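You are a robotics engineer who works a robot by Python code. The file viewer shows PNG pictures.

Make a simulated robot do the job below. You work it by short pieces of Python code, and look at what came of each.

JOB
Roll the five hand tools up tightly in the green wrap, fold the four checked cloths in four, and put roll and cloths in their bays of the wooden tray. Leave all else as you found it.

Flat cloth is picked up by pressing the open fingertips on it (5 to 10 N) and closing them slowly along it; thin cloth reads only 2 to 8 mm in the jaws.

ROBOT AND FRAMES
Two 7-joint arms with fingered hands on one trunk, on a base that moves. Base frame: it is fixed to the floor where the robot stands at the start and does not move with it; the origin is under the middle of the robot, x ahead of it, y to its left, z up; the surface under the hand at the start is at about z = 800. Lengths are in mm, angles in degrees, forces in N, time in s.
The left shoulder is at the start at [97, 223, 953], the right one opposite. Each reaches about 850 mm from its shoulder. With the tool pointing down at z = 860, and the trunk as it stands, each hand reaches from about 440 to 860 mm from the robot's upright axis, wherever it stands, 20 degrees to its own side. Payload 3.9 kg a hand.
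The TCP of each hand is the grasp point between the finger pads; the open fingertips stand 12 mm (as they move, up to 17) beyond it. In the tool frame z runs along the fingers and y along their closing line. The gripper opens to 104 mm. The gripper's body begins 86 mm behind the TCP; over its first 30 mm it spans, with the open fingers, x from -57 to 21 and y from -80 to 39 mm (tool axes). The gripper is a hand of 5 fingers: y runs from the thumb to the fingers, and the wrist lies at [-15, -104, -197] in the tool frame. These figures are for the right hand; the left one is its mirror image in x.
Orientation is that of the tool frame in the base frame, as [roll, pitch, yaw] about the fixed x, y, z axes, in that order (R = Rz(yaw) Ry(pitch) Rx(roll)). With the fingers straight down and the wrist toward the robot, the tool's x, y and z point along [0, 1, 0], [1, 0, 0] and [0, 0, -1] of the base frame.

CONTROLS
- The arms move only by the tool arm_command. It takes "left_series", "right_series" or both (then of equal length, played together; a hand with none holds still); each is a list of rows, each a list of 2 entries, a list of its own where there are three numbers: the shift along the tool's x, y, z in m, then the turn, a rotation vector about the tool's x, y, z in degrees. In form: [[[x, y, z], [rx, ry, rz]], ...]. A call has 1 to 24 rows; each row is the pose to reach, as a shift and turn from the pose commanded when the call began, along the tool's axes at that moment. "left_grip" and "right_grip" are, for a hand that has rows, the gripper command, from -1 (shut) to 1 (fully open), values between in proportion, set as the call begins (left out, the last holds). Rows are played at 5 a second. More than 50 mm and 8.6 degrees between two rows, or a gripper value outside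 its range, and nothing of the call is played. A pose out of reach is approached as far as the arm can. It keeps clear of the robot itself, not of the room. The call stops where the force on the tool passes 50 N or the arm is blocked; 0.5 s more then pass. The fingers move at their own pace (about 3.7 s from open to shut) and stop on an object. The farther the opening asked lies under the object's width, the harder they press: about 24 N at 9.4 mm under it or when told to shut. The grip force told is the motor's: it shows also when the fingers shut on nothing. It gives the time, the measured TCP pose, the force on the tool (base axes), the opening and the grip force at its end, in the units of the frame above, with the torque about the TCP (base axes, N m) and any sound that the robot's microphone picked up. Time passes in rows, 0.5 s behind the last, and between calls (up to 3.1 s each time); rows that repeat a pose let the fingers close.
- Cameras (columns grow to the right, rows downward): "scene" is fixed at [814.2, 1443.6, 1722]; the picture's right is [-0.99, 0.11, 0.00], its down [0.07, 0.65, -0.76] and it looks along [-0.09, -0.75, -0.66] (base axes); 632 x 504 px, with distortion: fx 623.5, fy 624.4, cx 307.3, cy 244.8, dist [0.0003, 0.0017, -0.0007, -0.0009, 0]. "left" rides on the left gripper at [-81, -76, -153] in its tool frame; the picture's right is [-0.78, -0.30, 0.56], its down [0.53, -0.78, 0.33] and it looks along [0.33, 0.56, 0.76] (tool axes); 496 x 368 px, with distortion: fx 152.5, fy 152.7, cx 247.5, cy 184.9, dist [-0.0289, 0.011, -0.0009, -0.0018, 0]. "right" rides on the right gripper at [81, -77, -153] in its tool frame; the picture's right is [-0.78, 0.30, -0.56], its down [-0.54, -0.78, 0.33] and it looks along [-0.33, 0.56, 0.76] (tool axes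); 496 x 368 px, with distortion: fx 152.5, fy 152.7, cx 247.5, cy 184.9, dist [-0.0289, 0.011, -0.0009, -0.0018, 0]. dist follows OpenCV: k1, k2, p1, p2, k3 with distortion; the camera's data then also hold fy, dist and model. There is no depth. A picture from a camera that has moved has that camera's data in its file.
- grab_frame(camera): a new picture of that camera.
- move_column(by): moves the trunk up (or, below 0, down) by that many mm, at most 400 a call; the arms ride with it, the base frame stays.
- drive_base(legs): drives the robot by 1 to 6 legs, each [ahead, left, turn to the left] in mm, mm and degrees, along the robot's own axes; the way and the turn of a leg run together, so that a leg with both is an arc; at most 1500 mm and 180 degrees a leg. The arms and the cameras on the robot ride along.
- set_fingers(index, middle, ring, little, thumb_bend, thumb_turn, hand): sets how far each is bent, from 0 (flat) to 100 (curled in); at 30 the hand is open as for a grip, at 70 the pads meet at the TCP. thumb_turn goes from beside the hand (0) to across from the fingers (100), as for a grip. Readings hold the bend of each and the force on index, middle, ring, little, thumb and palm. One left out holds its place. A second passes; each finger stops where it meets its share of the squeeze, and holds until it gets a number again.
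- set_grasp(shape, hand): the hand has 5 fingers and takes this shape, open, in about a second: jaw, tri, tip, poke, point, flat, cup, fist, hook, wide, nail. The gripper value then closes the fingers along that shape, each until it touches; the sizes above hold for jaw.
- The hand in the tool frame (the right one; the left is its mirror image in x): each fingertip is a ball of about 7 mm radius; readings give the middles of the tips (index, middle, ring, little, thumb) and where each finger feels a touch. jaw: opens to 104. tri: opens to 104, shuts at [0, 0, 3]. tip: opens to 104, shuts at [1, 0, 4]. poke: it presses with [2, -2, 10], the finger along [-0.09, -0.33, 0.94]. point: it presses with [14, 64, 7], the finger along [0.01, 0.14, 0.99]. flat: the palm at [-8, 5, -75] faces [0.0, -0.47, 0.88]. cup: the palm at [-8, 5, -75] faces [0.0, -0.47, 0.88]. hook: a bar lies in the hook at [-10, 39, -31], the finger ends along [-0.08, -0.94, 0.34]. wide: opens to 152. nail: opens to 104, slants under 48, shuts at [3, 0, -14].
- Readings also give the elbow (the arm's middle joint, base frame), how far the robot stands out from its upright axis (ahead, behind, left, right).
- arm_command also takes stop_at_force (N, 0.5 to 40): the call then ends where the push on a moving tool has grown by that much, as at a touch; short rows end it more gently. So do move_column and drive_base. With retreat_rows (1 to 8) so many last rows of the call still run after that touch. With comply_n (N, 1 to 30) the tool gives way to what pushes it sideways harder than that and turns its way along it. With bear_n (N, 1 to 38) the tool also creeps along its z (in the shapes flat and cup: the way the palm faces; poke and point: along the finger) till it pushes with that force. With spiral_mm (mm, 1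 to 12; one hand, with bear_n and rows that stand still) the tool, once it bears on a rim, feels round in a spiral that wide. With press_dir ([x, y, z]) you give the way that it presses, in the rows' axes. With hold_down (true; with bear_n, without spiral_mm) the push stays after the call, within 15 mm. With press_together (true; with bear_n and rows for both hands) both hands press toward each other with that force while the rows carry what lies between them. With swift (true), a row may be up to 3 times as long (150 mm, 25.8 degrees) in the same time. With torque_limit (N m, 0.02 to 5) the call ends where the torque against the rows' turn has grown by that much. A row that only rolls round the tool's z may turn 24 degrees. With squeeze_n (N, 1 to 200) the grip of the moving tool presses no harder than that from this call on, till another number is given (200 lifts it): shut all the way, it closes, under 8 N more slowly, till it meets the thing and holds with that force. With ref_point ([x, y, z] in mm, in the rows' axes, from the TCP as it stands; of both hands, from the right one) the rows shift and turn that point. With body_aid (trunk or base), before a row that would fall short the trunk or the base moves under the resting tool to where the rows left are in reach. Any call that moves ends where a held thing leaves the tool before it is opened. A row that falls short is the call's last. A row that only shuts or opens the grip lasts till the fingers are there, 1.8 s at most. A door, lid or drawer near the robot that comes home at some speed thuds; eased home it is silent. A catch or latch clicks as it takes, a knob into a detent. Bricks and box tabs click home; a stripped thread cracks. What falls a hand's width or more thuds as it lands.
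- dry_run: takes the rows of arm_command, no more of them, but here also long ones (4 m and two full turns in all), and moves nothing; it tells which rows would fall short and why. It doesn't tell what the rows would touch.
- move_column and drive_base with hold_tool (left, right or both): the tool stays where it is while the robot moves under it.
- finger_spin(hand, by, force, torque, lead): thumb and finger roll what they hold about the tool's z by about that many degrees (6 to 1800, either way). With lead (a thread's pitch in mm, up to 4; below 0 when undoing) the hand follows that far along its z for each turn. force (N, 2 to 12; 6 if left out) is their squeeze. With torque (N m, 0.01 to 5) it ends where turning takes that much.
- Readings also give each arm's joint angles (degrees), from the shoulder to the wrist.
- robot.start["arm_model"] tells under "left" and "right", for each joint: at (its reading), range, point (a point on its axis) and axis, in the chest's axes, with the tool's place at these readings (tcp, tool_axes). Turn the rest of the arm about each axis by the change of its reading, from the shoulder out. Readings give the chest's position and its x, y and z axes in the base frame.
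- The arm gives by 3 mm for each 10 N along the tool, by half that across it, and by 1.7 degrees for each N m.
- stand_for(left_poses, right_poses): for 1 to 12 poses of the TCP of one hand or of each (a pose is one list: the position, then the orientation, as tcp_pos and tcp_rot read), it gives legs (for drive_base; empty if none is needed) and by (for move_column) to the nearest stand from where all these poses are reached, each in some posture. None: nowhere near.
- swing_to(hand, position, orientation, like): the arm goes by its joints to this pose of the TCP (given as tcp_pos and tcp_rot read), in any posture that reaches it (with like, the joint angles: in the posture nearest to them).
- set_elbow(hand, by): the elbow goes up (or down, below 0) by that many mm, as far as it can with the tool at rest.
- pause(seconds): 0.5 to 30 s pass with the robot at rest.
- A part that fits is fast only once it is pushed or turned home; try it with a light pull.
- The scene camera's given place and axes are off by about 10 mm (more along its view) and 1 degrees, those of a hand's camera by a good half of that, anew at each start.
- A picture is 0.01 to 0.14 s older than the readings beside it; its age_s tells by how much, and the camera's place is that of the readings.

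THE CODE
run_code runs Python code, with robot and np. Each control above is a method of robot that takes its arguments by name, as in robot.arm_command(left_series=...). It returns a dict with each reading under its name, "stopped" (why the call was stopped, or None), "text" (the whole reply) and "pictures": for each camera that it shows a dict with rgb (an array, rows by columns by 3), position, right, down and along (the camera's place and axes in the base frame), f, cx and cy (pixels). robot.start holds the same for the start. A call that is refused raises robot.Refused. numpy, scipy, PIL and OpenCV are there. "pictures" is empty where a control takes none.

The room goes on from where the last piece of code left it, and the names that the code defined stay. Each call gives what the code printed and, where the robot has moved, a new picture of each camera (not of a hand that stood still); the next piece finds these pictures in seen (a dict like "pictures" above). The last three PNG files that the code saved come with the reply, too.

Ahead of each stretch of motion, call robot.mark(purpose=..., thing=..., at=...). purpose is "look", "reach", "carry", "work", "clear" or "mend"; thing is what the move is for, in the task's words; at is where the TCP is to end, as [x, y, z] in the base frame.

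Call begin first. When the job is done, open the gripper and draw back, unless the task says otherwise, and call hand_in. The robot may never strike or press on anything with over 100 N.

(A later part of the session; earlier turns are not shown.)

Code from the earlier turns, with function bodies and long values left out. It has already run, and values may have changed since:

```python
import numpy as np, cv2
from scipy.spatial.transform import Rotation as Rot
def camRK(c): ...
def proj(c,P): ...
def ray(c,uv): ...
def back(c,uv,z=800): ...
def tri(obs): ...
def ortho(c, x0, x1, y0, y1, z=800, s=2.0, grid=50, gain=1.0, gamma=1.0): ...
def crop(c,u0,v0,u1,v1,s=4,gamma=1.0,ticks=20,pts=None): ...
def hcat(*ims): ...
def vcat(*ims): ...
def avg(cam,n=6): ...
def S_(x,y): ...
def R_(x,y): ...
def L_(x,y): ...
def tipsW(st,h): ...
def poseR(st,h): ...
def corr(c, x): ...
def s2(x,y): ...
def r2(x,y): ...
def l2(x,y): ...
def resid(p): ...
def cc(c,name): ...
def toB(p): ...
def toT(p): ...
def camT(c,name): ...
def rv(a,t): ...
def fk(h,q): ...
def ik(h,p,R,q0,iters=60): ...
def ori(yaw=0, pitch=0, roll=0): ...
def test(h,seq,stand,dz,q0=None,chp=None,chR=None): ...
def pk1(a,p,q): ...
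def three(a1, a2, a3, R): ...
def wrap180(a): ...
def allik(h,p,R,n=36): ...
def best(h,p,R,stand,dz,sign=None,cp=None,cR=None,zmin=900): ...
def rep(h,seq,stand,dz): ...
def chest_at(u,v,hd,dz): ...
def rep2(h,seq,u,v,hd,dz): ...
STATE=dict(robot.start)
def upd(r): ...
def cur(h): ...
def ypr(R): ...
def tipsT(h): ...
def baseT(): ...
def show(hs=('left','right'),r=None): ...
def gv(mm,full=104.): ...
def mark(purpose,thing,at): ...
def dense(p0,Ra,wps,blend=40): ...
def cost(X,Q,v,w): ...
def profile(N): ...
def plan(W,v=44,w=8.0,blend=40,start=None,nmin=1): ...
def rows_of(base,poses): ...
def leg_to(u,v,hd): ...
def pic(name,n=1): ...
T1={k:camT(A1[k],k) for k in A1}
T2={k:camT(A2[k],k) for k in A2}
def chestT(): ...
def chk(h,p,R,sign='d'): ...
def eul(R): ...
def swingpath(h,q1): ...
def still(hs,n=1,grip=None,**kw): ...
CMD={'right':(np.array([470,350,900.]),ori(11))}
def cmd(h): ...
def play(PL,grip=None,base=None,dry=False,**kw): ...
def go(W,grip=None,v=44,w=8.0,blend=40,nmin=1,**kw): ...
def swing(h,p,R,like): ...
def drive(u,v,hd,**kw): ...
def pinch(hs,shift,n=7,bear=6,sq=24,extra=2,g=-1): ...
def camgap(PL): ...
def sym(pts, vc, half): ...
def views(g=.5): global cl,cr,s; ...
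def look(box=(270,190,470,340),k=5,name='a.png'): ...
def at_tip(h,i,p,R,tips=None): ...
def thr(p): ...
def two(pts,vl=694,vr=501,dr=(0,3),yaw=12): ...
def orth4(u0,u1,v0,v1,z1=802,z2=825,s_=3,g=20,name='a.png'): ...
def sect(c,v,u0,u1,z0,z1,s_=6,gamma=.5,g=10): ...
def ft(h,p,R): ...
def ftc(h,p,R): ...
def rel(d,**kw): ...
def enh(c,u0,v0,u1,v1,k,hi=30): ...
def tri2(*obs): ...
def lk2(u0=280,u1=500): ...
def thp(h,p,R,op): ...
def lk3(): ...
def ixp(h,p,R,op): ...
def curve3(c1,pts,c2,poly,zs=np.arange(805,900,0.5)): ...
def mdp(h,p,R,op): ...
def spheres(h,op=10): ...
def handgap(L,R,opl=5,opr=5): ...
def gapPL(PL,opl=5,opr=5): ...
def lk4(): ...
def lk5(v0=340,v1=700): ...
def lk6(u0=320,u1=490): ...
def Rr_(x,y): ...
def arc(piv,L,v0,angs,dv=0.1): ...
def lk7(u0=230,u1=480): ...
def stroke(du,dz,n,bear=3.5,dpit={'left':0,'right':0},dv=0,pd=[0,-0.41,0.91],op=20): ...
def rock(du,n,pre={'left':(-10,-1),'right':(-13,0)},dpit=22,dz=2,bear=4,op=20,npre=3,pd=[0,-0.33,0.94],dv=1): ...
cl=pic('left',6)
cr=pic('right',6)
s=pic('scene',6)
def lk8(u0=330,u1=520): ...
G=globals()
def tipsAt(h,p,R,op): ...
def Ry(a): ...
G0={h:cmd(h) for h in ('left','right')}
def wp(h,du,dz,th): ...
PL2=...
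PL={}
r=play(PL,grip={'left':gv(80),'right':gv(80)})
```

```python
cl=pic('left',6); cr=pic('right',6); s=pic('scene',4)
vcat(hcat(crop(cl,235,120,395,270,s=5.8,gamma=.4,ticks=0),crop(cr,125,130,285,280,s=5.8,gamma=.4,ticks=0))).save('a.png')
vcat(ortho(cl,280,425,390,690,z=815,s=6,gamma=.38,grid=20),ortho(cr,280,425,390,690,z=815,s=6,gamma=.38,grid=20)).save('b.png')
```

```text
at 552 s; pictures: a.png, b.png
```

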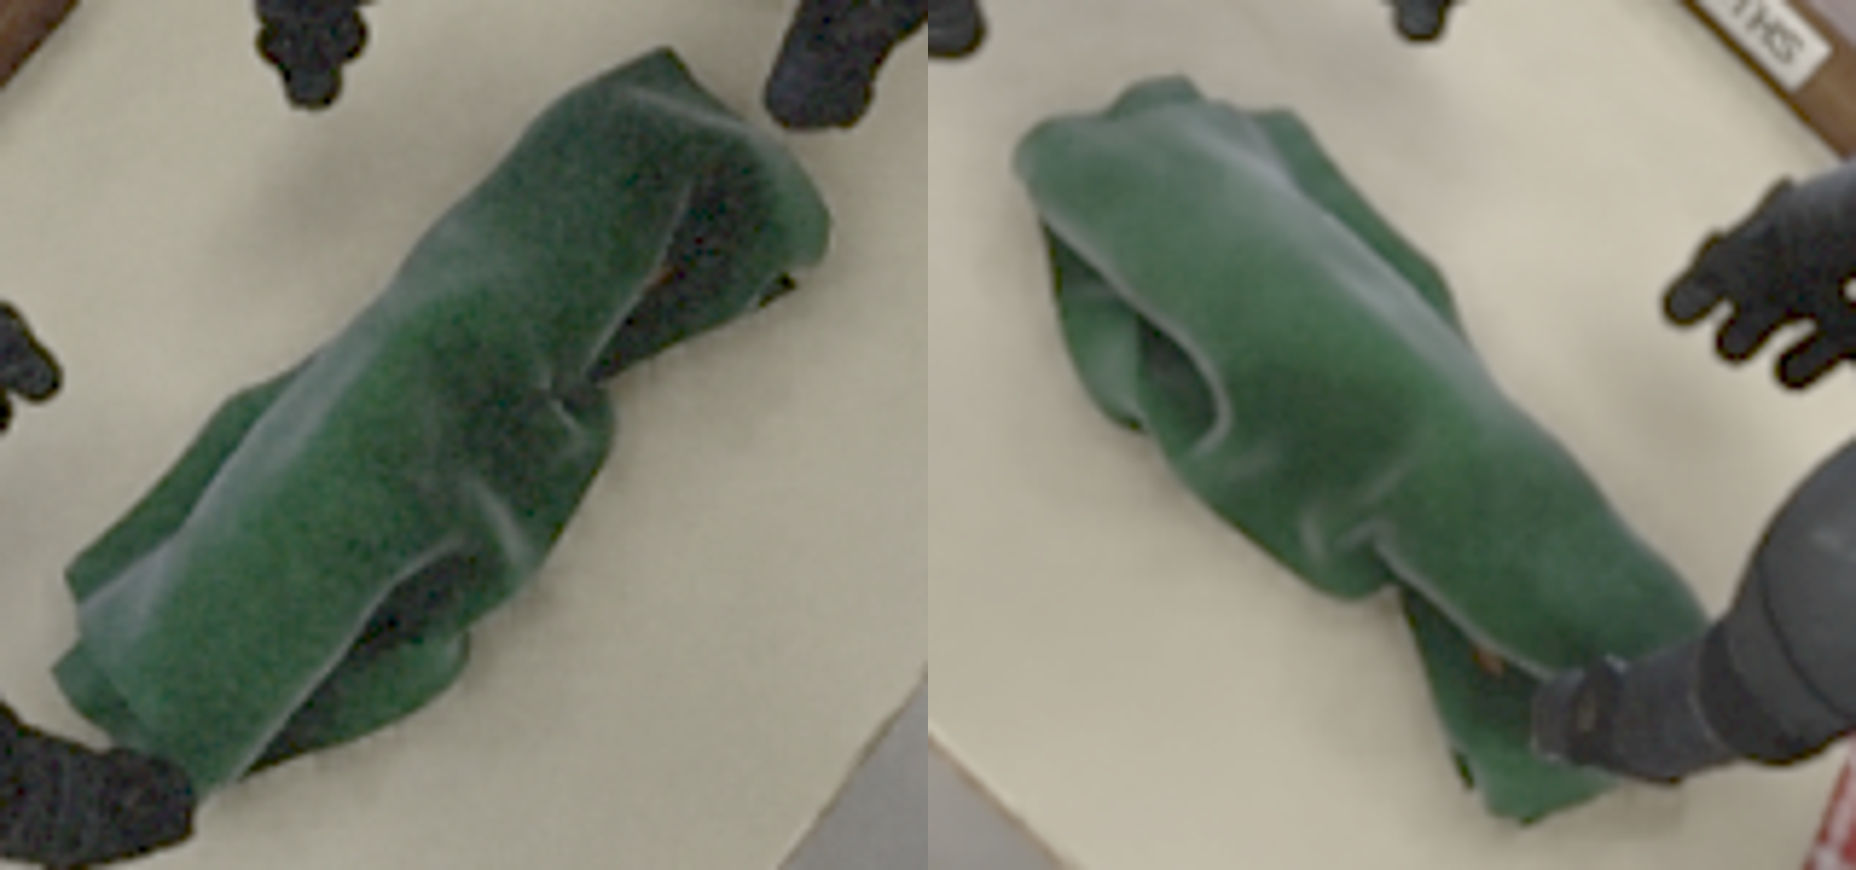

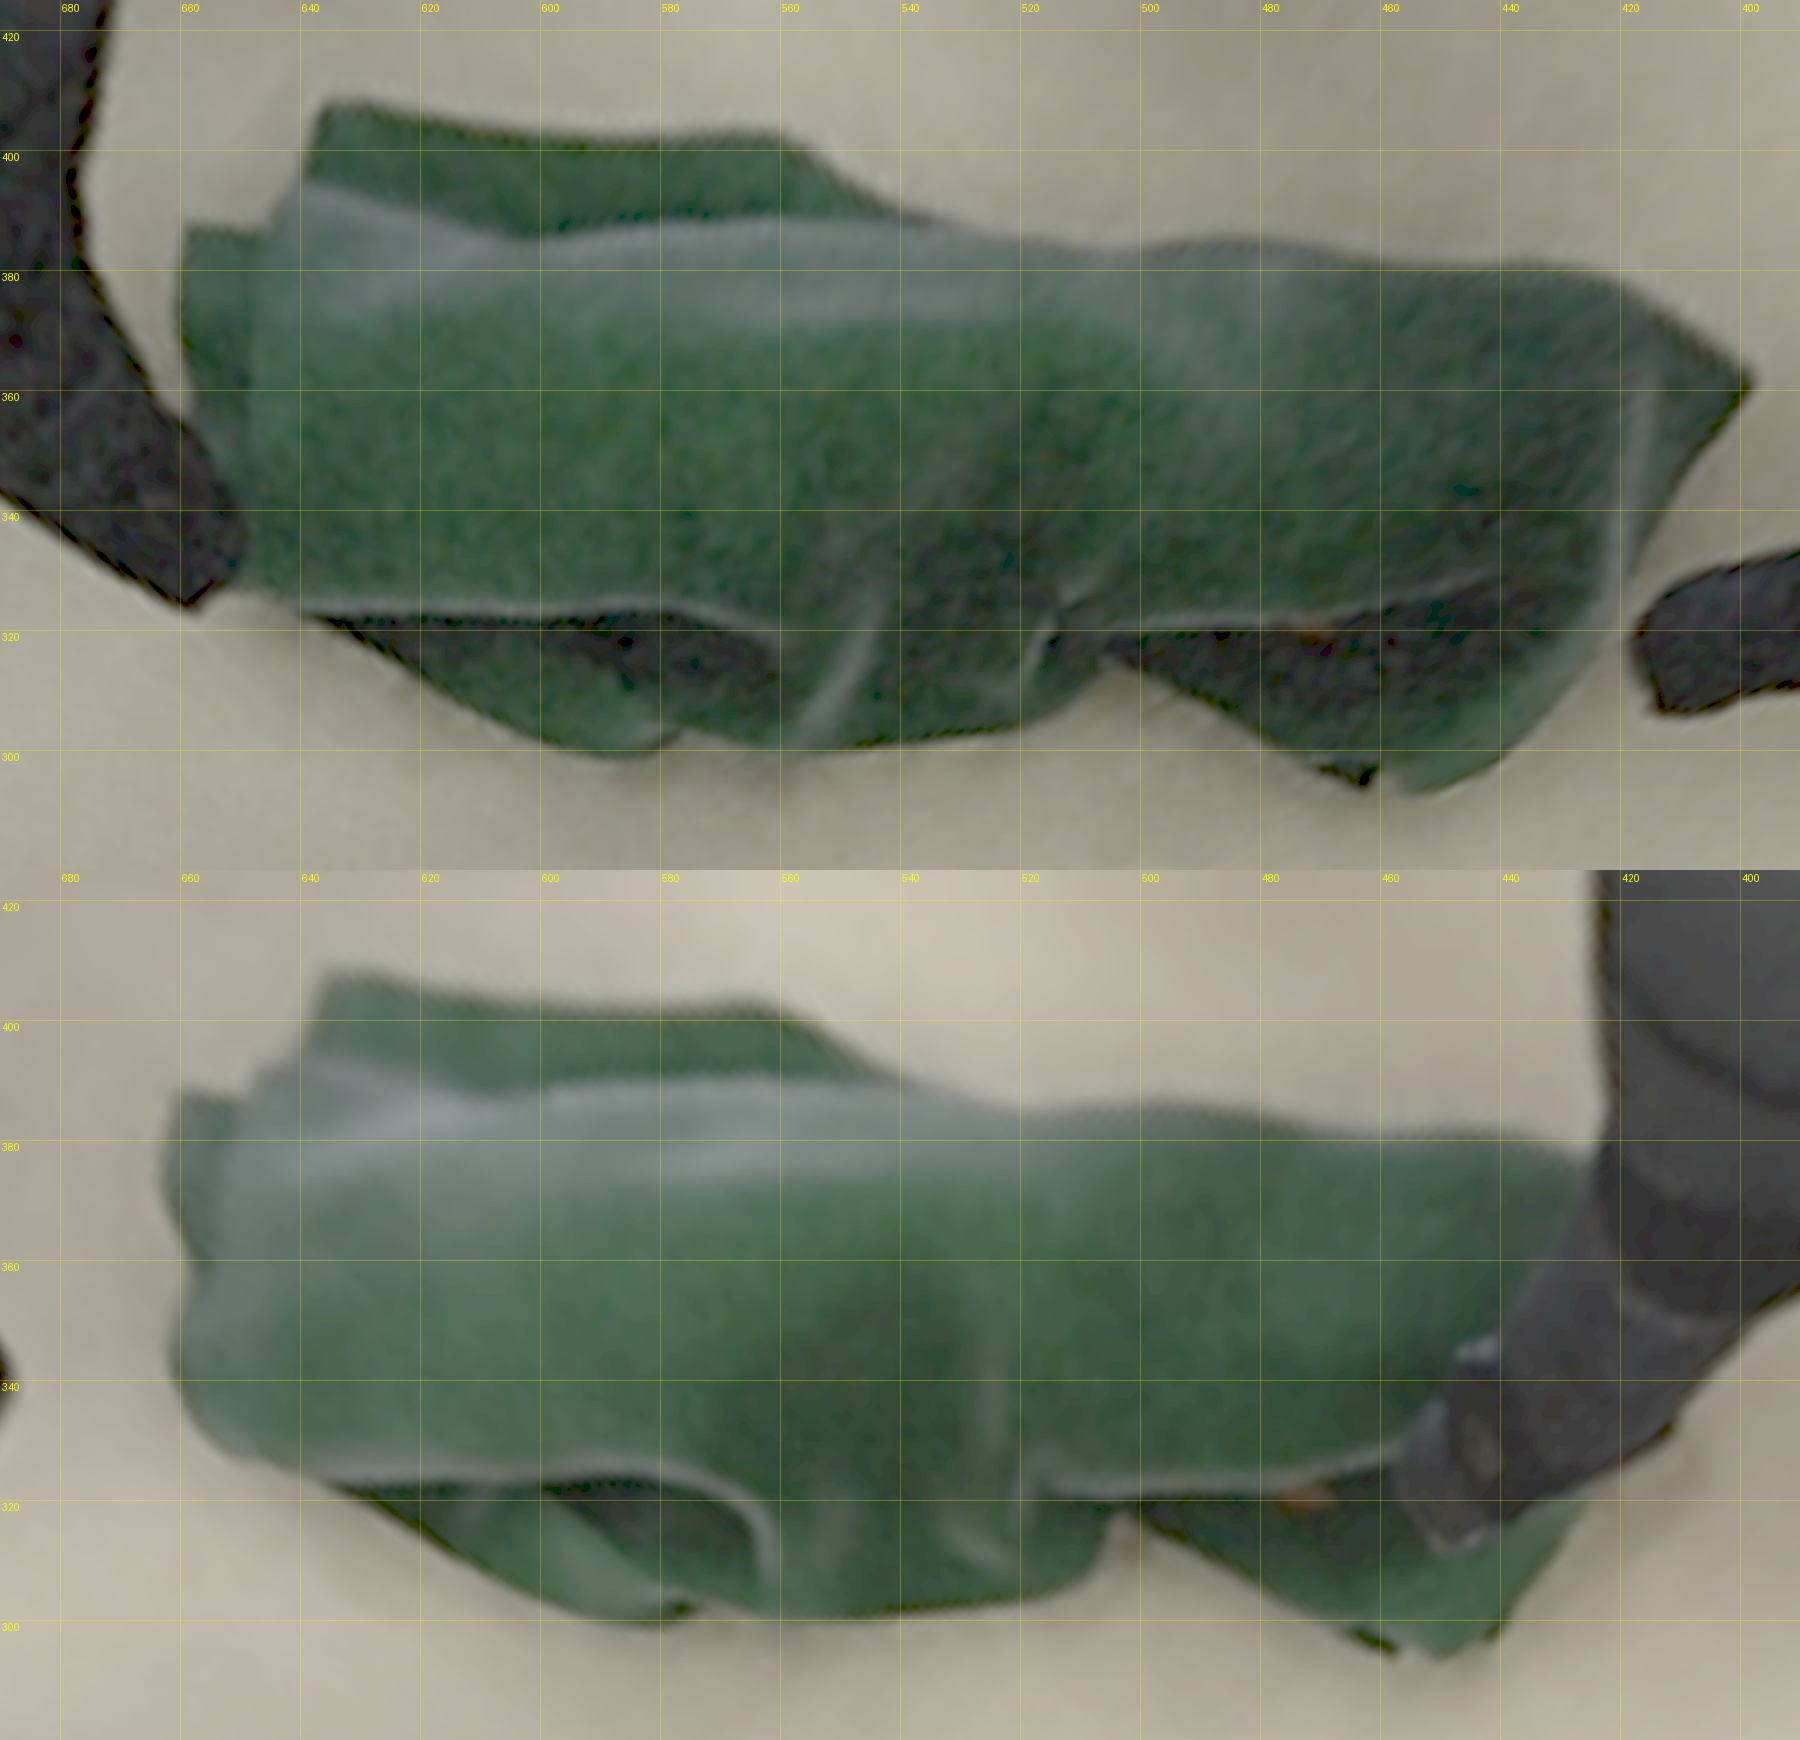

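```python
for k in ('T0','T1','T2'):
    x=G[k]; print(k,type(x), list(x.keys()) if isinstance(x,dict) else len(x))
print([k for k,v in G.items() if isinstance(v,dict) and 'rgb' in v])
```

```text
T0 <class 'dict'> ['scene', 'left', 'right']
T1 <class 'dict'> ['scene', 'left', 'right']
T2 <class 'dict'> ['scene', 'left', 'right']
['c', 'cDE', 'cl', 's', 'cr']
at 552 s; pictures: none, as the robot has not moved
```

```python
ims=[]
for k in ('T1','T2'):
    ims.append(hcat(*[ortho(G[k][c],240,640,400,720,z=810,s=1.9,gamma=.55,grid=40) for c in ('scene','left','right')]))
vcat(*ims).save('a.png')
```

```text
at 552 s; pictures: a.png
```

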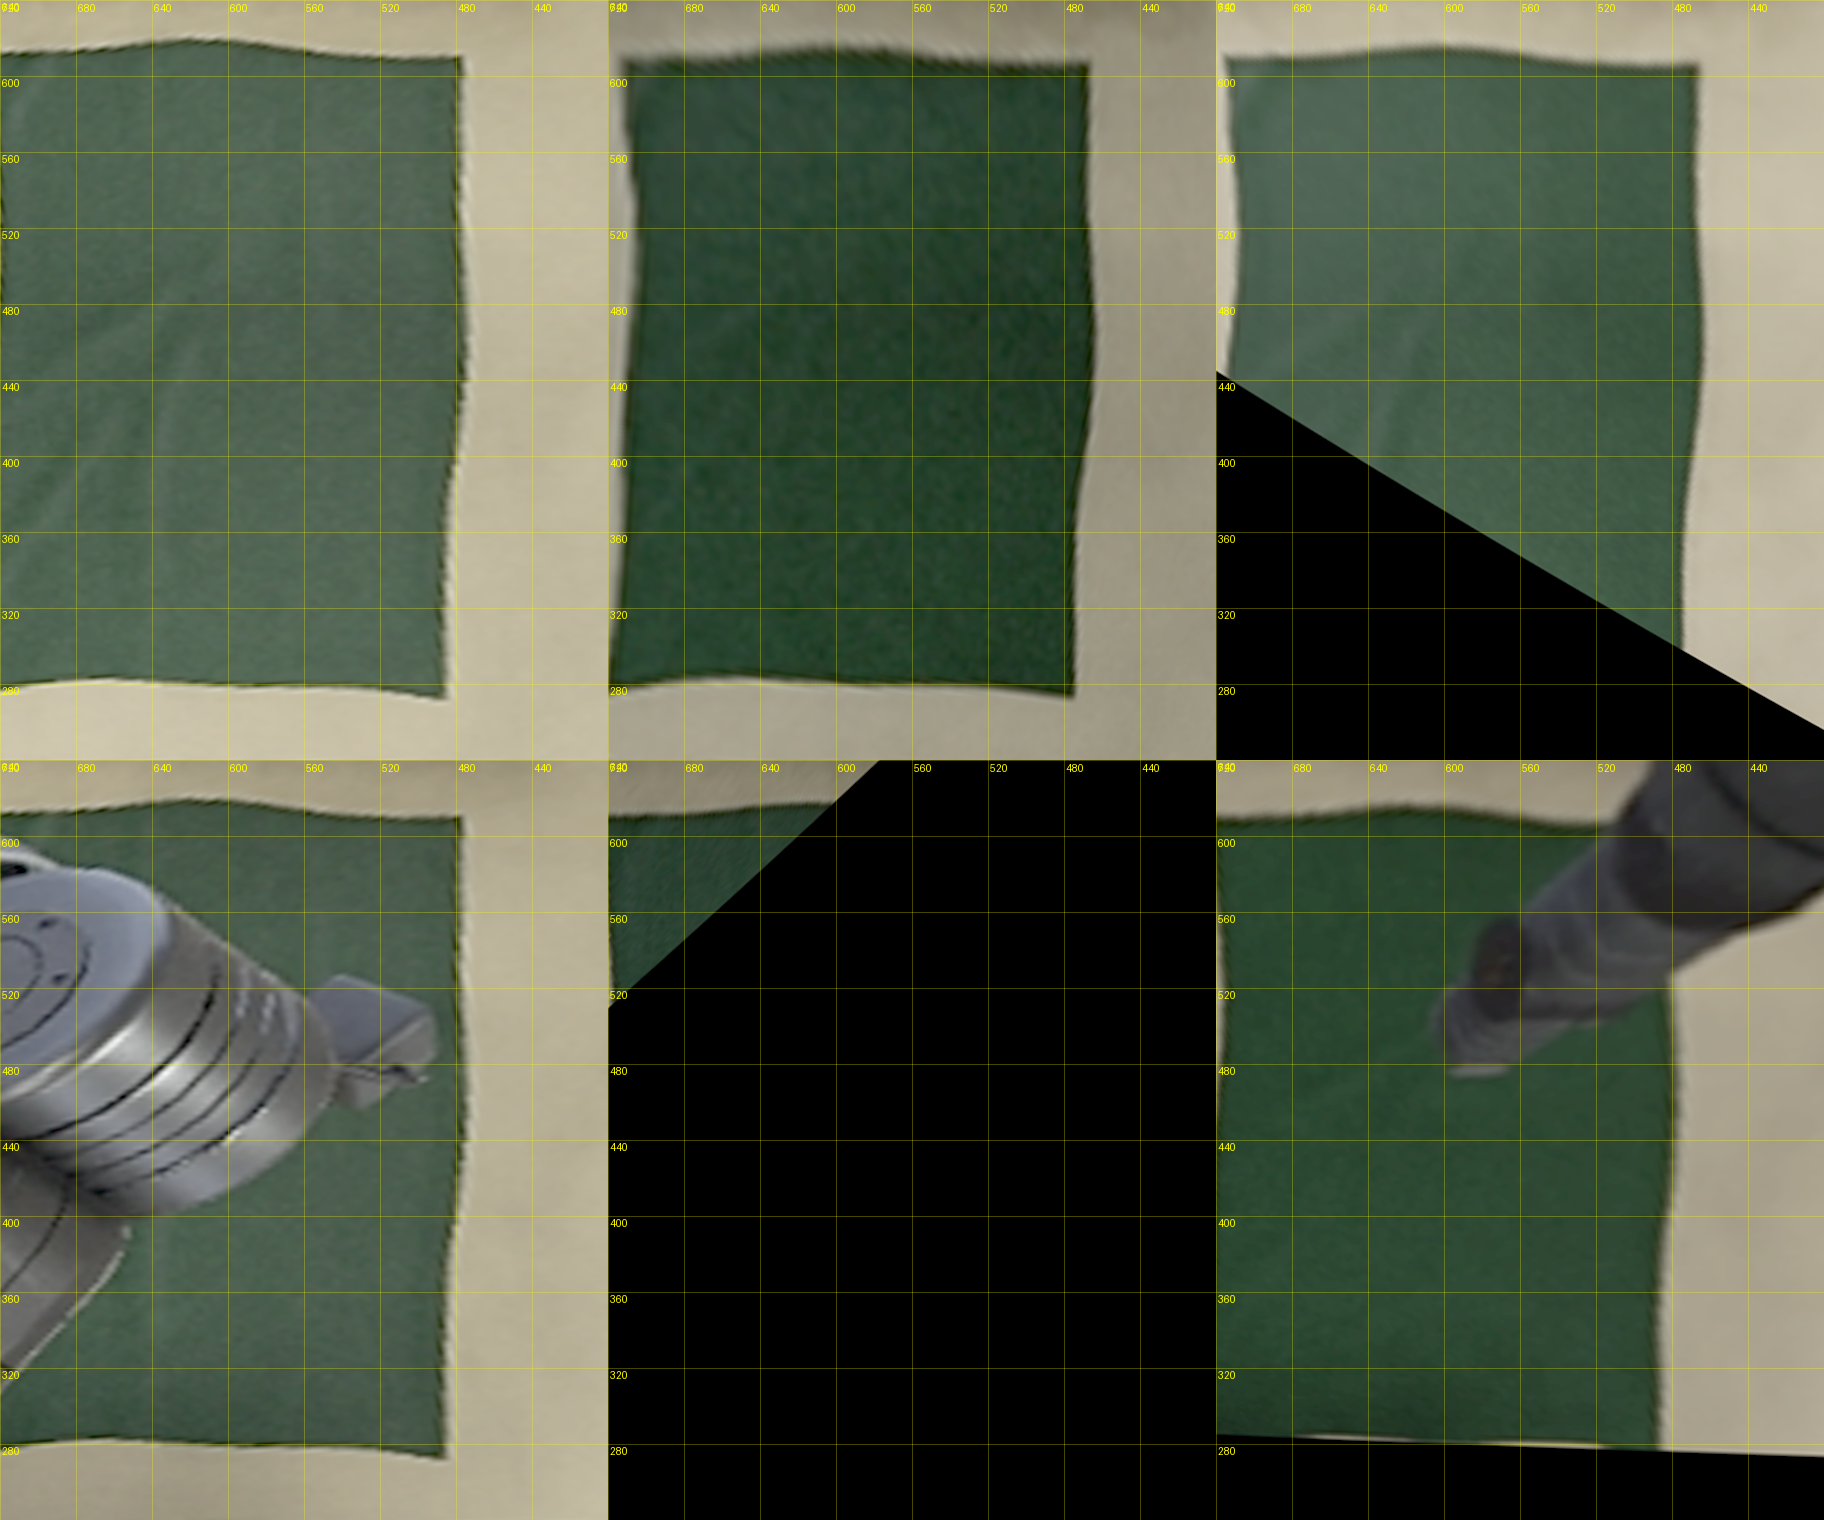

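```python
vcat(hcat(*[ortho(T1[c],240,660,720,1100,z=808,s=2.3,gamma=.55,grid=40) for c in ('scene','left')]),hcat(*[ortho(T2[c],240,660,720,1100,z=808,s=2.3,gamma=.55,grid=40) for c in ('left','right')])).save('a.png')
```

```text
at 552 s; pictures: a.png
```

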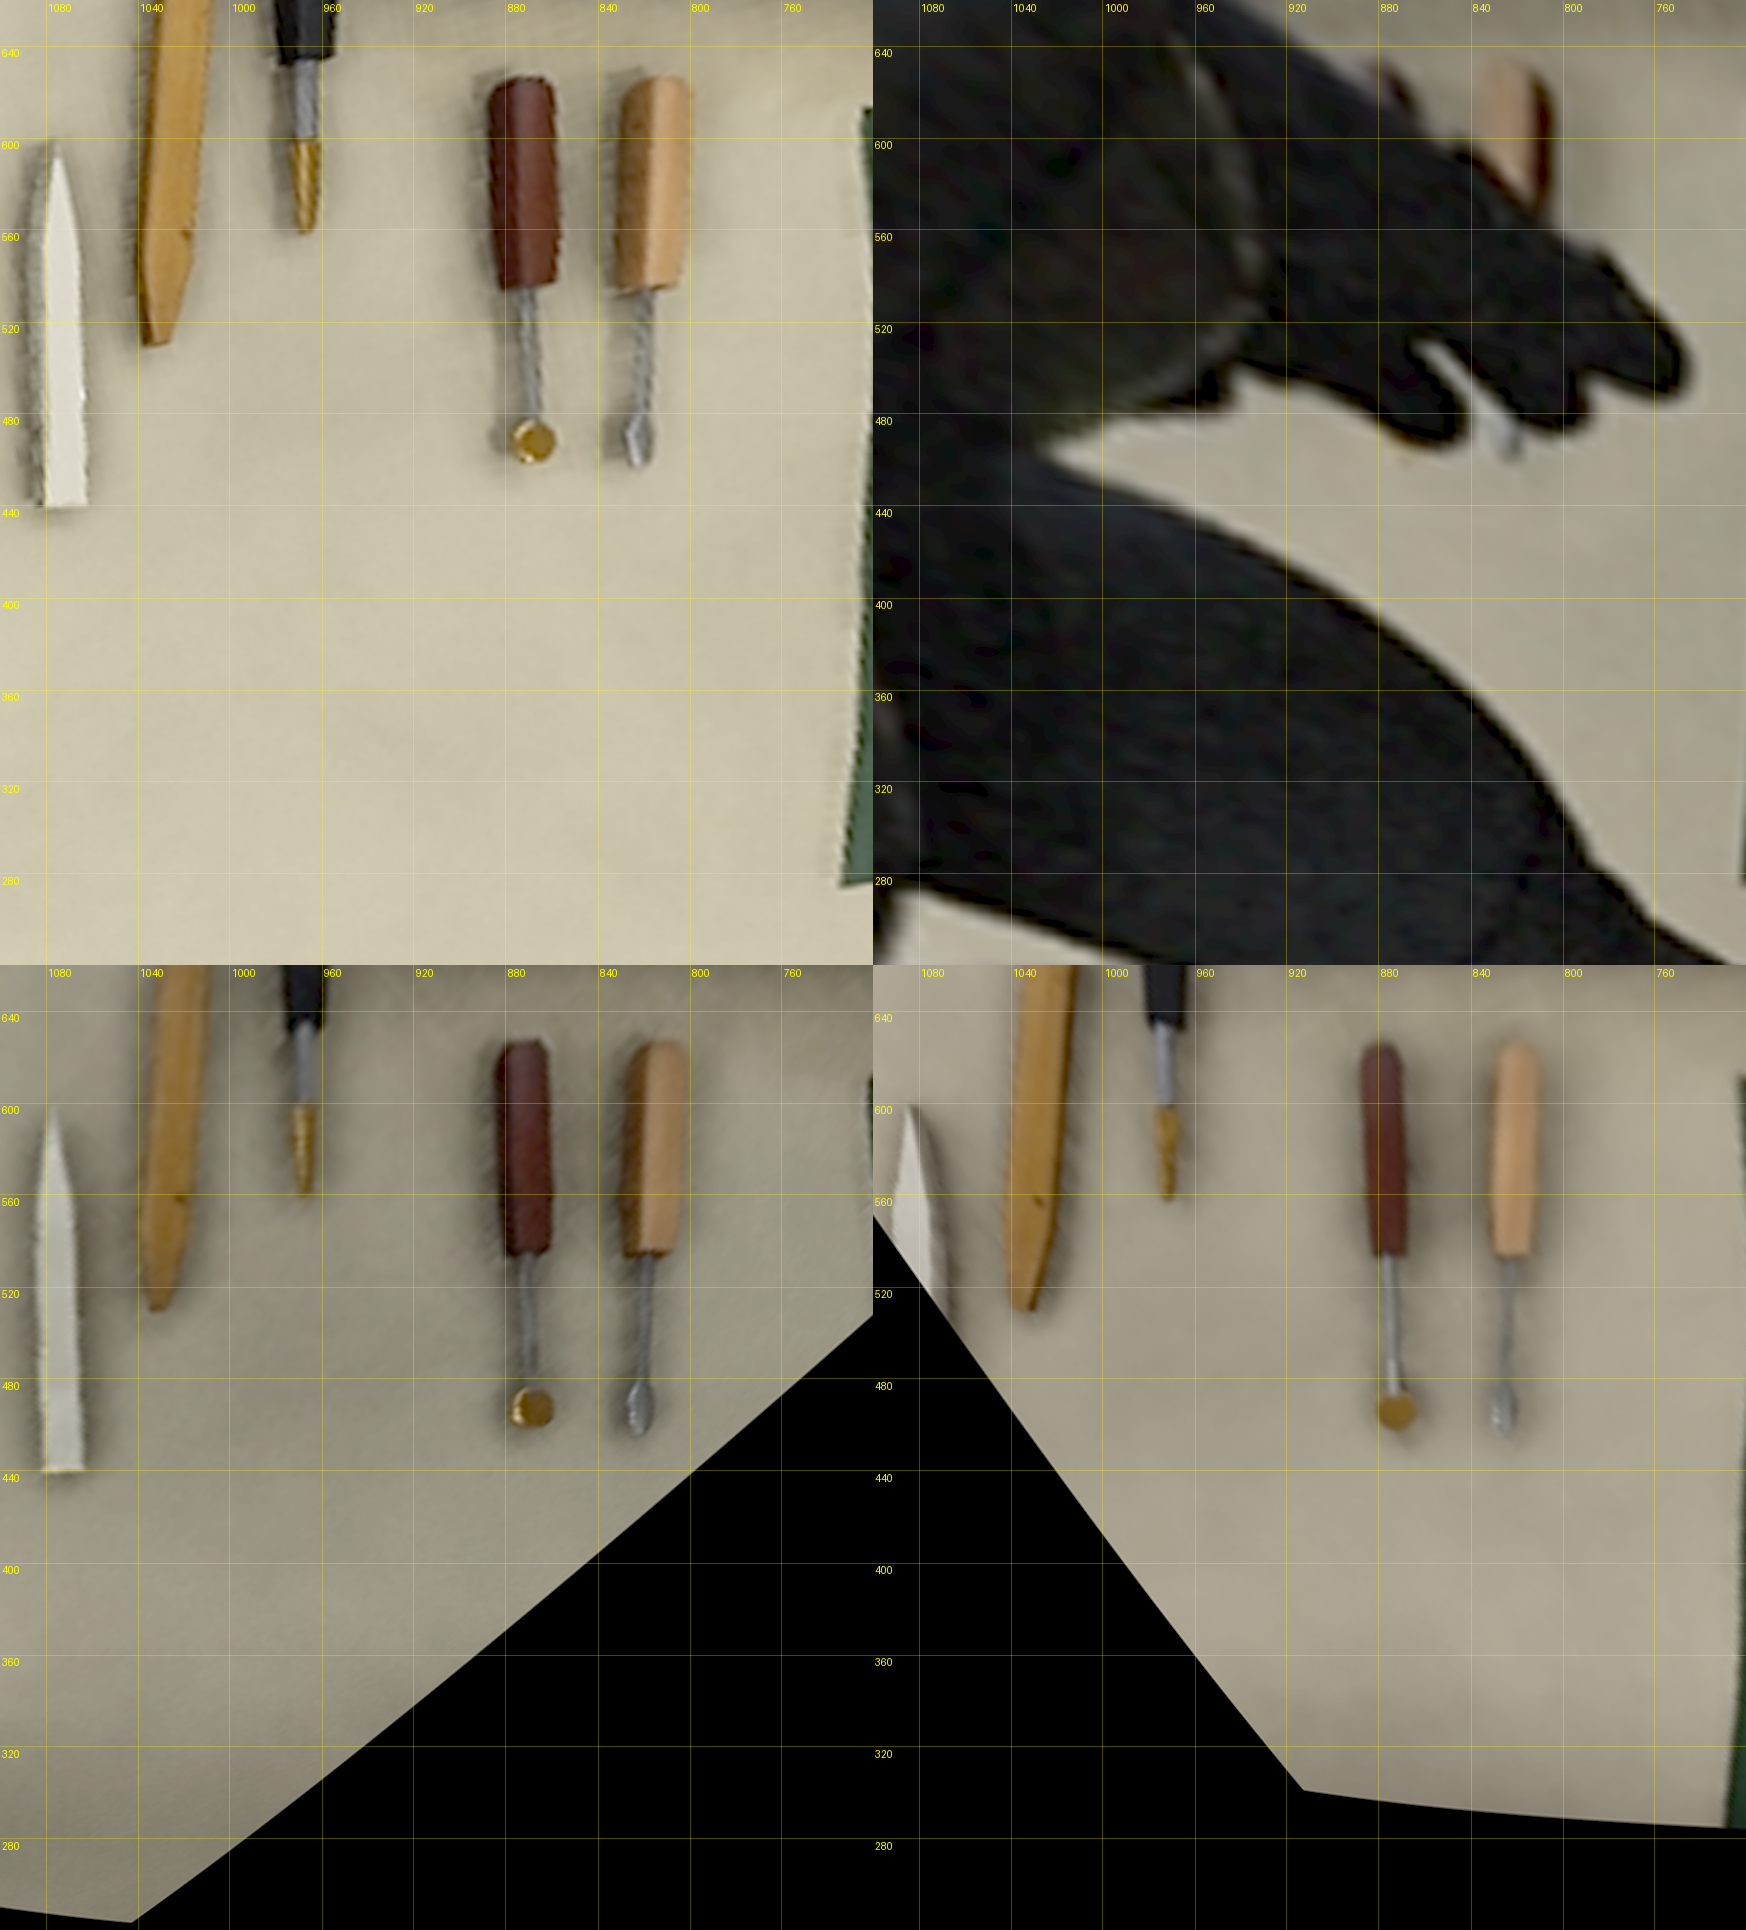

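```python
print(baseT(), STATE.keys())
```

```text
[-89.  598.9   0. ] dict_keys(['stopped', 'text', 'time_s', 'left_tcp_pos', 'left_tcp_rot', 'left_wrist_force', 'left_torque', 'left_finger_gap', 'left_grip_force', 'left_shape', 'left_bend', 'left_finger forces', 'left_fingertips', 'left_joint angles', 'left_elbow', 'right_tcp_pos', 'right_tcp_rot', 'right_wrist_force', 'right_torque', 'right_finger_gap', 'right_grip_force', 'right_shape', 'right_bend', 'right_finger forces', 'right_fingertips', 'right_joint angles', 'right_elbow', 'trunk travel left (down, up)', 'robot x, y, heading', 'stands out', 'chest position', 'chest axes', 'pictures', 'arm_model', "right joints allow a turn about the tool's z of", 'left_mean force', 'right_mean force', 'right_touch', "left joints allow a turn about the tool's z of", 'left_touch', 'stopped in row 6 (left hand)', 'stopped in row 7 (left hand)', 'stopped in row 5 (right hand)', 'stopped in row 8 (right hand)', 'stopped in row 3 (right hand)', 'stopped in row 6 (right hand)', 'stopped in row 2 (right hand)', 'stopped in row 5 (left hand)', 'left_still pressing with', 'stopped in row 7 (right hand)'])
at 552 s; pictures: none, as the robot has not moved
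```

```python
def flp(h,p,R,d=55):
    c=np.array([-12 if h=='right' else 12,5+d*.883,-75+d*.469]); return (np.array(p,float)-R@c,R)
print(STATE['stands out'],chestT()[0])
for D in (0,100,200,260):
    for yaw in (12,22):
        for uc in (355,275):
            o=[]
            for h,sg,vc in (('left',-1,600),('right',1,490)):
                p,R=flp(h,(uc+D,vc,836),ori(sg*yaw,-25,0))
                o.append(chk(h,p,R))
            print(D,yaw,uc,o)
L=flp('left',(355,600,836),ori(-14,-25,0)); Rg=flp('right',(355,490,836),ori(14,-25,0)); print(L[0],Rg[0],handgap(L,Rg,104,104))
```

```text
[500.0, 400.0, 480.0, 560.0] [ -90.2  599.  1117.7]
0 12 355 [(22, array([ 37.,  25., -77., 121., -21., -80.,  71.]), array([113., 943., 859.])), (13, array([  86.,   37., -131.,  130.,  -13.,  -81.,  116.]), array([ 212.,  188., 1055.]))]
0 12 275 [(13, array([ 37.,  25., -91., 130., -30., -93.,  78.]), array([109., 943., 857.])), (4, array([  81.,   33., -138.,  140.,  -20.,  -98.,  119.]), array([ 218.,  208., 1028.]))]
0 22 355 [(20, array([ 32.,  30., -69., 123., -16., -66.,  61.]), array([ 85., 968., 857.])), (14, array([  85.,   46., -130.,  130.,  -20.,  -65.,  110.]), array([ 182.,  151., 1059.]))]
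0 22 275 [(11, array([ 29.,  32., -81., 133., -27., -76.,  67.]), array([ 69., 978., 854.])), (3, array([  82.,   43., -139.,  140.,  -29.,  -81.,  112.]), array([ 186.,  160., 1042.]))]
100 12 355 [(38, array([ 39.,  20., -64., 106., -13., -67.,  62.]), array([128., 917., 858.])), (30, array([  77.,   41., -111.,  114.,   -6.,  -62.,  102.]), array([ 194.,  175., 1027.]))]
100 12 275 [(25, array([ 37.,  25., -74., 119., -19., -77.,  70.]), array([115., 940., 859.])), (16, array([  84.,   39., -127.,  127.,  -12.,  -76.,  114.]), array([ 206.,  182., 1051.]))]
100 22 355 [(36, array([ 36.,  24., -58., 107.,  -4., -55.,  49.]), array([112., 937., 856.])), (31, array([  75.,   47., -106.,  113.,   -8.,  -47.,   95.]), array([ 170.,  149., 1025.]))]
100 22 275 [(23, array([ 32.,  29., -67., 121., -13., -64.,  59.]), array([ 90., 964., 856.])), (17, array([  83.,   47., -125.,  127.,  -18.,  -61.,  108.]), array([ 177.,  147., 1053.]))]
200 12 355 [(42, array([ 68.,  20., -90.,  85.,   1., -55.,  84.]), array([227., 912., 970.])), (51, array([ 70.,  36., -93.,  93.,   1., -47.,  86.]), array([199., 200., 994.]))]
200 12 275 [(41, array([ 39.,  19., -61., 102., -12., -64.,  59.]), array([132., 909., 859.])), (34, array([  76.,   40., -107.,  110.,   -5.,  -59.,   99.]), array([ 193.,  177., 1021.]))]
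200 22 355 [(47, array([ 67.,  24., -88.,  86.,   4., -42.,  75.]), array([218., 936., 970.])), (52, array([ 68.,  39., -89.,  91.,   6., -33.,  74.]), array([184., 183., 990.]))]
200 22 275 [(40, array([ 37.,  22., -56., 103.,  -2., -53.,  47.]), array([119., 928., 857.])), (35, array([  73.,   46., -102.,  109.,   -6.,  -44.,   91.]), array([ 171.,  154., 1017.]))]
260 12 355 [(37, array([ 72.,  14., -92.,  69.,   6., -44.,  82.]), array([243., 882., 986.])), (52, array([ 68.,  29., -85.,  77.,   7., -38.,  75.]), array([211., 232., 979.]))]
260 12 275 [(44, array([ 68.,  21., -93.,  90.,   0., -58.,  87.]), array([227., 920., 974.])), (46, array([ 71.,  37., -96.,  97.,  -0., -50.,  89.]), array([ 197.,  192., 1001.]))]
260 22 355 [(41, array([ 71.,  18., -90.,  69.,  11., -32.,  72.]), array([238., 903., 986.])), (54, array([ 66.,  32., -81.,  75.,  18., -26.,  57.]), array([201., 219., 975.]))]
260 22 275 [(48, array([ 67.,  26., -90.,  91.,   2., -45.,  78.]), array([216., 945., 973.])), (47, array([ 69.,  41., -92.,  96.,   3., -36.,  79.]), array([180., 174., 996.]))]
[325.2 595.1 768.8] [325.2 494.9 768.8] (np.float64(-37.2), 34, 34)
at 552 s; pictures: none, as the robot has not moved
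```

```python
RL=ori(-27,-30,0); RR=ori(27,-30,0)
op=80
W={'left':[thp('left',(308,600,850),RL,op),thp('left',(311,594,814),RL,op)],
   'right':[thp('right',(305,462,850),RR,op),thp('right',(308,463,814),RR,op)]}
PL=plan(W,v=20,w=6,blend=15,start={h:cmd(h) for h in W})
PD=plan({'left':[thp('left',(262,598,809),RL,op)],'right':[thp('right',(285,458,809),RR,op)]},v=8,start={h:PL[h][-1] for h in W})
print(len(PL['left']),gapPL(PL,80,80),gapPL(PD,80,80))
r=play({h:PL[h]+PD[h] for h in W},dry=True)
print(tipsAt('left',*PL['left'][-1],80))
print(chk('left',*PD['left'][-1]),chk('right',*PD['right'][-1]))
```

```text
7 (np.float64(23.6), 1, 1) (np.float64(24.2), 1, 1)
dry 15 every row is in reach
left fingertips at the last pose, as now bent (base frame): [[488.0, 425.0, 856.0], [500.0, 437.0, 856.0], [512.0, 449.0, 859.0], [516.0, 465.0, 873.0], [434.0, 487.0, 809.0]]
right fingertips at the last pose, as now bent (base frame): [[493.0, 366.0, 855.0], [496.0, 349.0, 855.0], [498.0, 332.0, 859.0], [494.0, 316.0, 873.0], [413.0, 347.0, 809.0]]
[[382.5 551.2 862. ]
 [390.7 566.1 861.1]
 [397.4 581.8 865.1]
 [393.4 600.6 880.1]
 [310.7 594.5 814.9]]
(10, array([ 48.,  32., -83., 134., -14., -75.,  70.]), array([144., 978., 905.])) (6, array([  93.,   57., -129.,  138.,  -22.,  -56.,  106.]), array([ 139.,  108., 1093.]))
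at 552 s; pictures: scene
```

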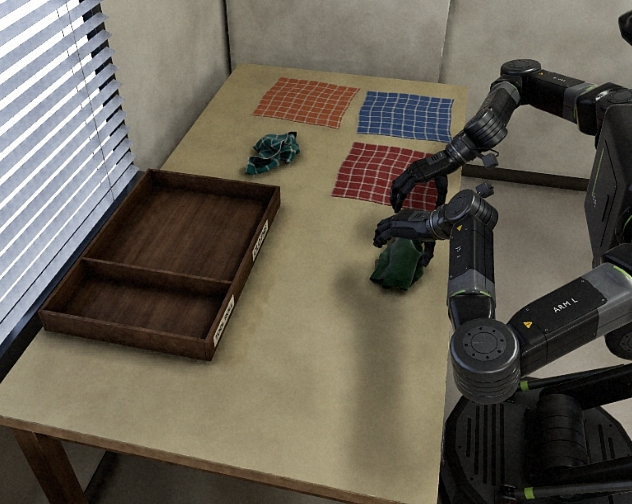

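```python
mark('mend','green wrap',(300,580,835))
r=play(PL)
print(tipsT('left')[4],tipsT('right')[4])
pd=[0,-0.5,0.866]
def dragrows(d,n,lead=3):
    PL={}
    for h,x in d.items():
        p,R=cur(h); f=np.concatenate([np.zeros(lead),profile(n)[0] if n>3 else np.linspace(1/n,1,n)])
        PL[h]=[(p+np.array([x[0],x[1],0.])*k,R) for k in f]
    return PL
CMD.clear()
r=play(dragrows({'left':(-40,3),'right':(-20,-4)},8),bear_n=3.5,press_dir=pd)
print(tipsT('left')[4],tipsT('right')[4])
lk7(230,430)
```

```text
left T [346.5 575.5 840.9] ypr [-27.  -30.   -0.2] F [ 0.2 -0.2  0.6] gap 80.5 gf 0.1 ff [0.0, 0.0, 0.0, 0.0, 0.1, 0.0] q [ 62.  32. -90. 127.  -8. -70.  78.]
right T [343.9 481.  841.2] ypr [ 27.3 -30.   -0.2] F [-0.5 -0.4 -0.1] gap 80.5 gf 0.1 ff [0.0, 0.0, 0.0, 0.0, 0.1, 0.2] q [ 54.  61. -81. 135.  -7. -48.  76.]
[311.  594.3 814. ] [308.1 462.3 814.7]
left T [306.4 578.5 837.4] ypr [-27.  -30.   -0.2] F [ 0.9 -0.3  3.4] gap 78.8 gf 0.0 ff [0.0, 0.0, 0.0, 0.0, 0.0, 0.0] q [ 58.  32. -91. 133. -12. -76.  78.]
right T [324.1 477.1 837.2] ypr [ 27.5 -29.9  -0.3] F [0.2 0.4 3.6] gap 79.8 gf 0.0 ff [0.1, 0.1, 0.0, 0.0, 0.0, 0.1] q [ 51.  63. -81. 138. -11. -49.  77.]
[270.9 597.4 810.5] [287.8 458.3 809.6]
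at 556 s; pictures: scene, right, left, a.png
```

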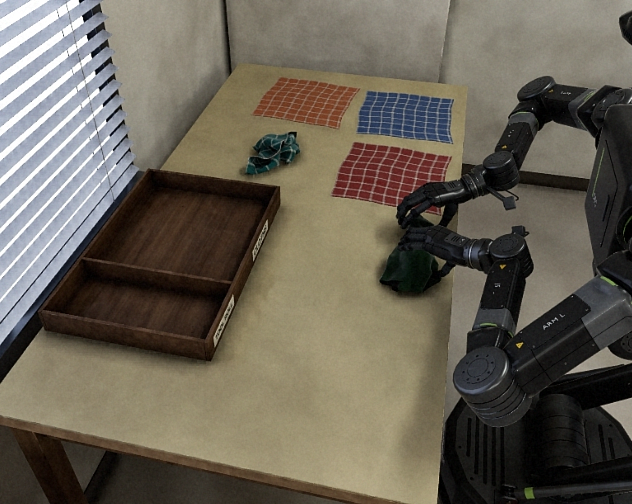

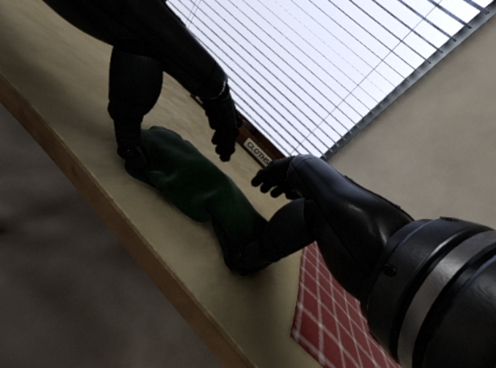

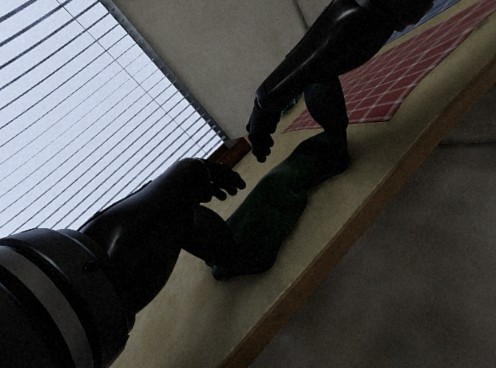

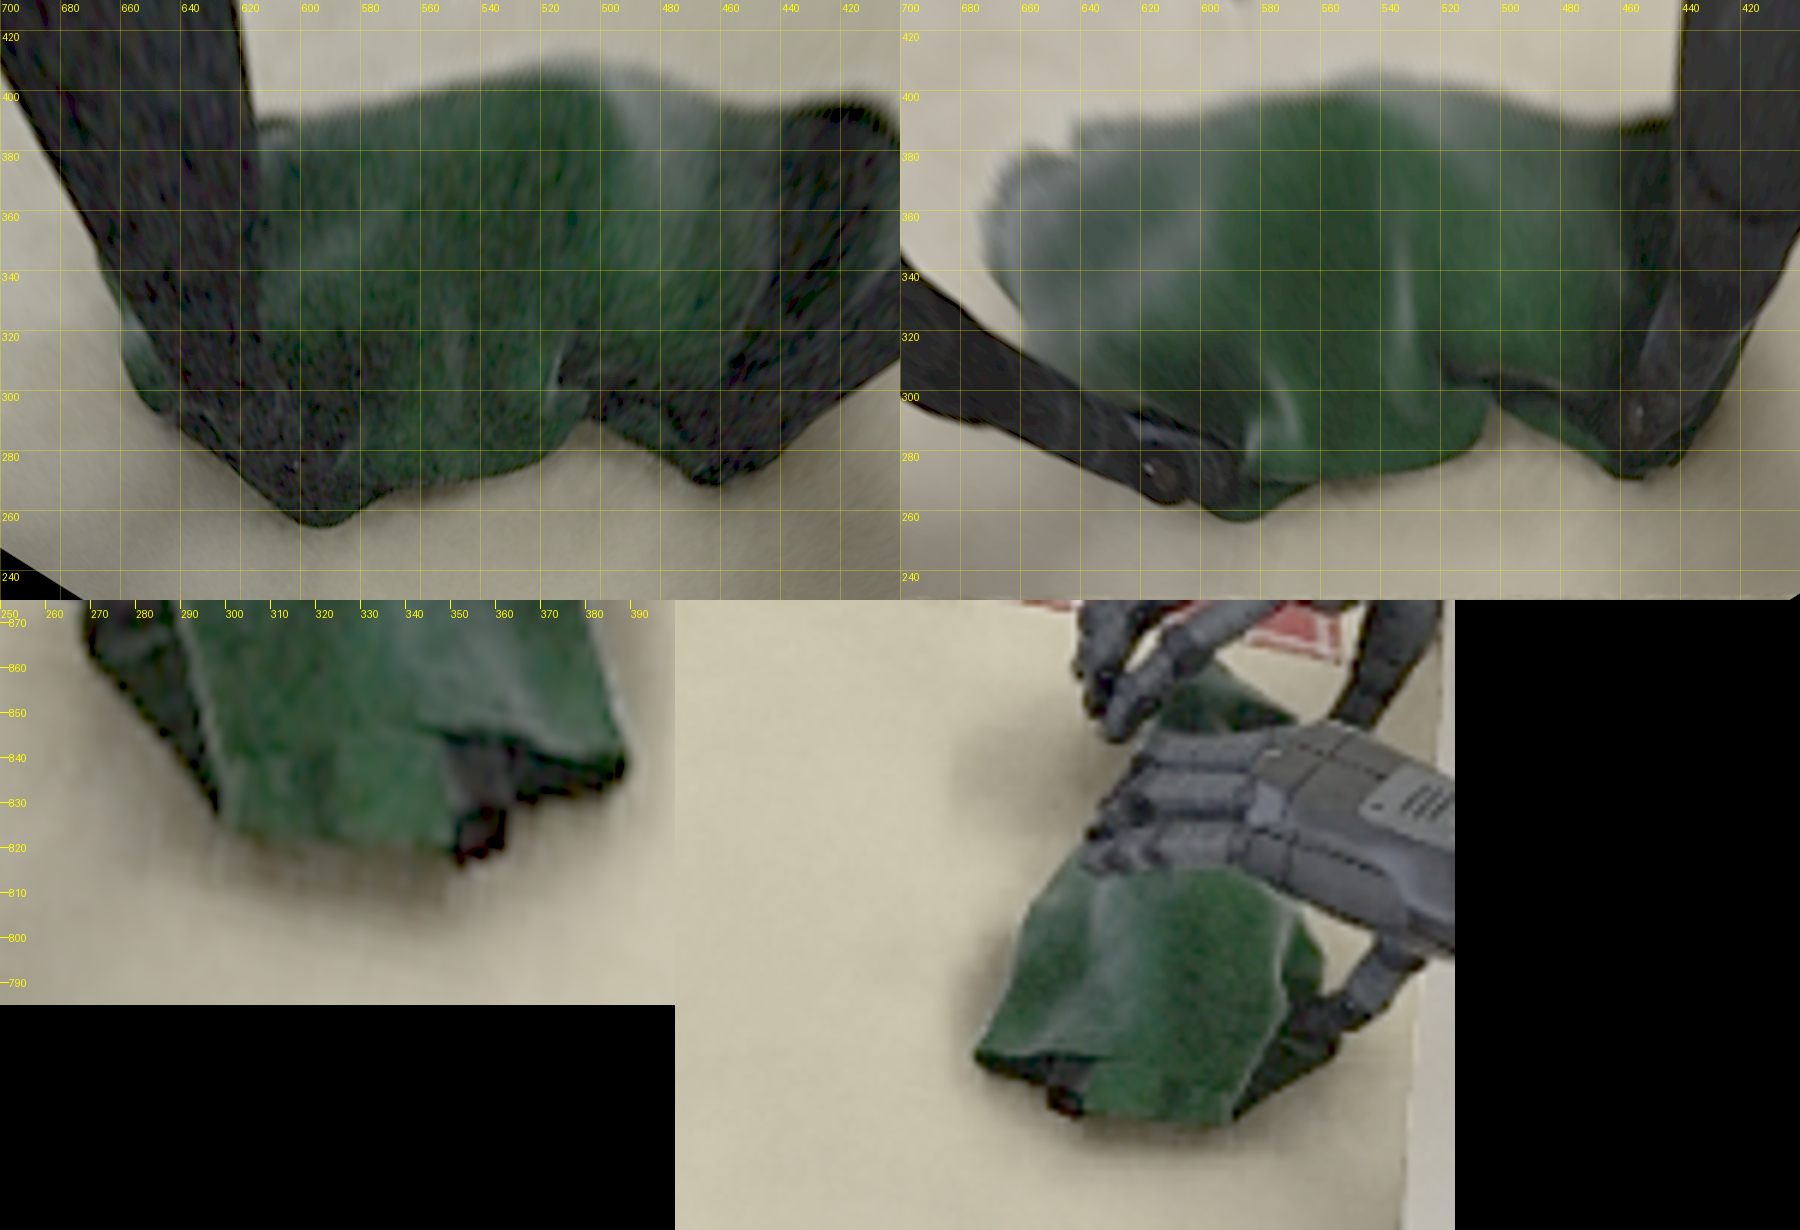

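```python
mark('mend','green wrap',(325,590,875))
CMD.clear()
pl,Rl=cur('left'); pr,Rq=cur('right')
W={'left':[(pl+np.array([0,0,18]),Rl),(np.array([325,592,885.]),ori(-6,-3,-6))],
   'right':[(pr+np.array([0,-3,18]),Rq),(np.array([345,385,905.]),ori(24,-8,8))]}
PL=plan(W,v=26,w=7,blend=20)
print(len(PL['left']),gapPL(PL,80,80))
r=play(PL,grip={'left':gv(60)})
print(tipsT('left'))
cl=pic('left',4); cr=pic('right',4); s=pic('scene',3)
vcat(hcat(ortho(cl,240,410,390,690,z=815,s=3,gamma=.4,grid=20),ortho(cr,240,410,390,690,z=815,s=3,gamma=.4,grid=20)),hcat(crop(cl,215,130,415,300,s=4.5,gamma=.4,ticks=0),crop(cr,70,100,270,270,s=4.5,gamma=.4,ticks=0))).save('a.png')
```

```text
7 (np.float64(34.9), 1, 1)
left T [324.9 591.6 884. ] ypr [-5.7 -3.  -6. ] F [0.4 0.1 0.2] gap 59.8 gf 0.1 ff [0.0, 0.0, 0.0, 0.0, 0.1, 0.0] q [  66.   21.  -71.  126.   30. -102.   80.]
right T [343.8 384.  900.9] ypr [23.9 -8.   8.4] F [-0.  -0.3 -0.2] gap 80.5 gf 0.1 ff [0.0, 0.1, 0.1, 0.1, 0.0, 0.0] q [ 79.  76. -80. 129.  64. -46.  40.]
[[361.  581.8 881.9]
 [363.3 598.6 880.5]
 [366.  615.4 883.8]
 [369.1 630.6 893.4]
 [287.7 594.9 879.3]]
at 559 s; pictures: scene, right, left, a.png
```

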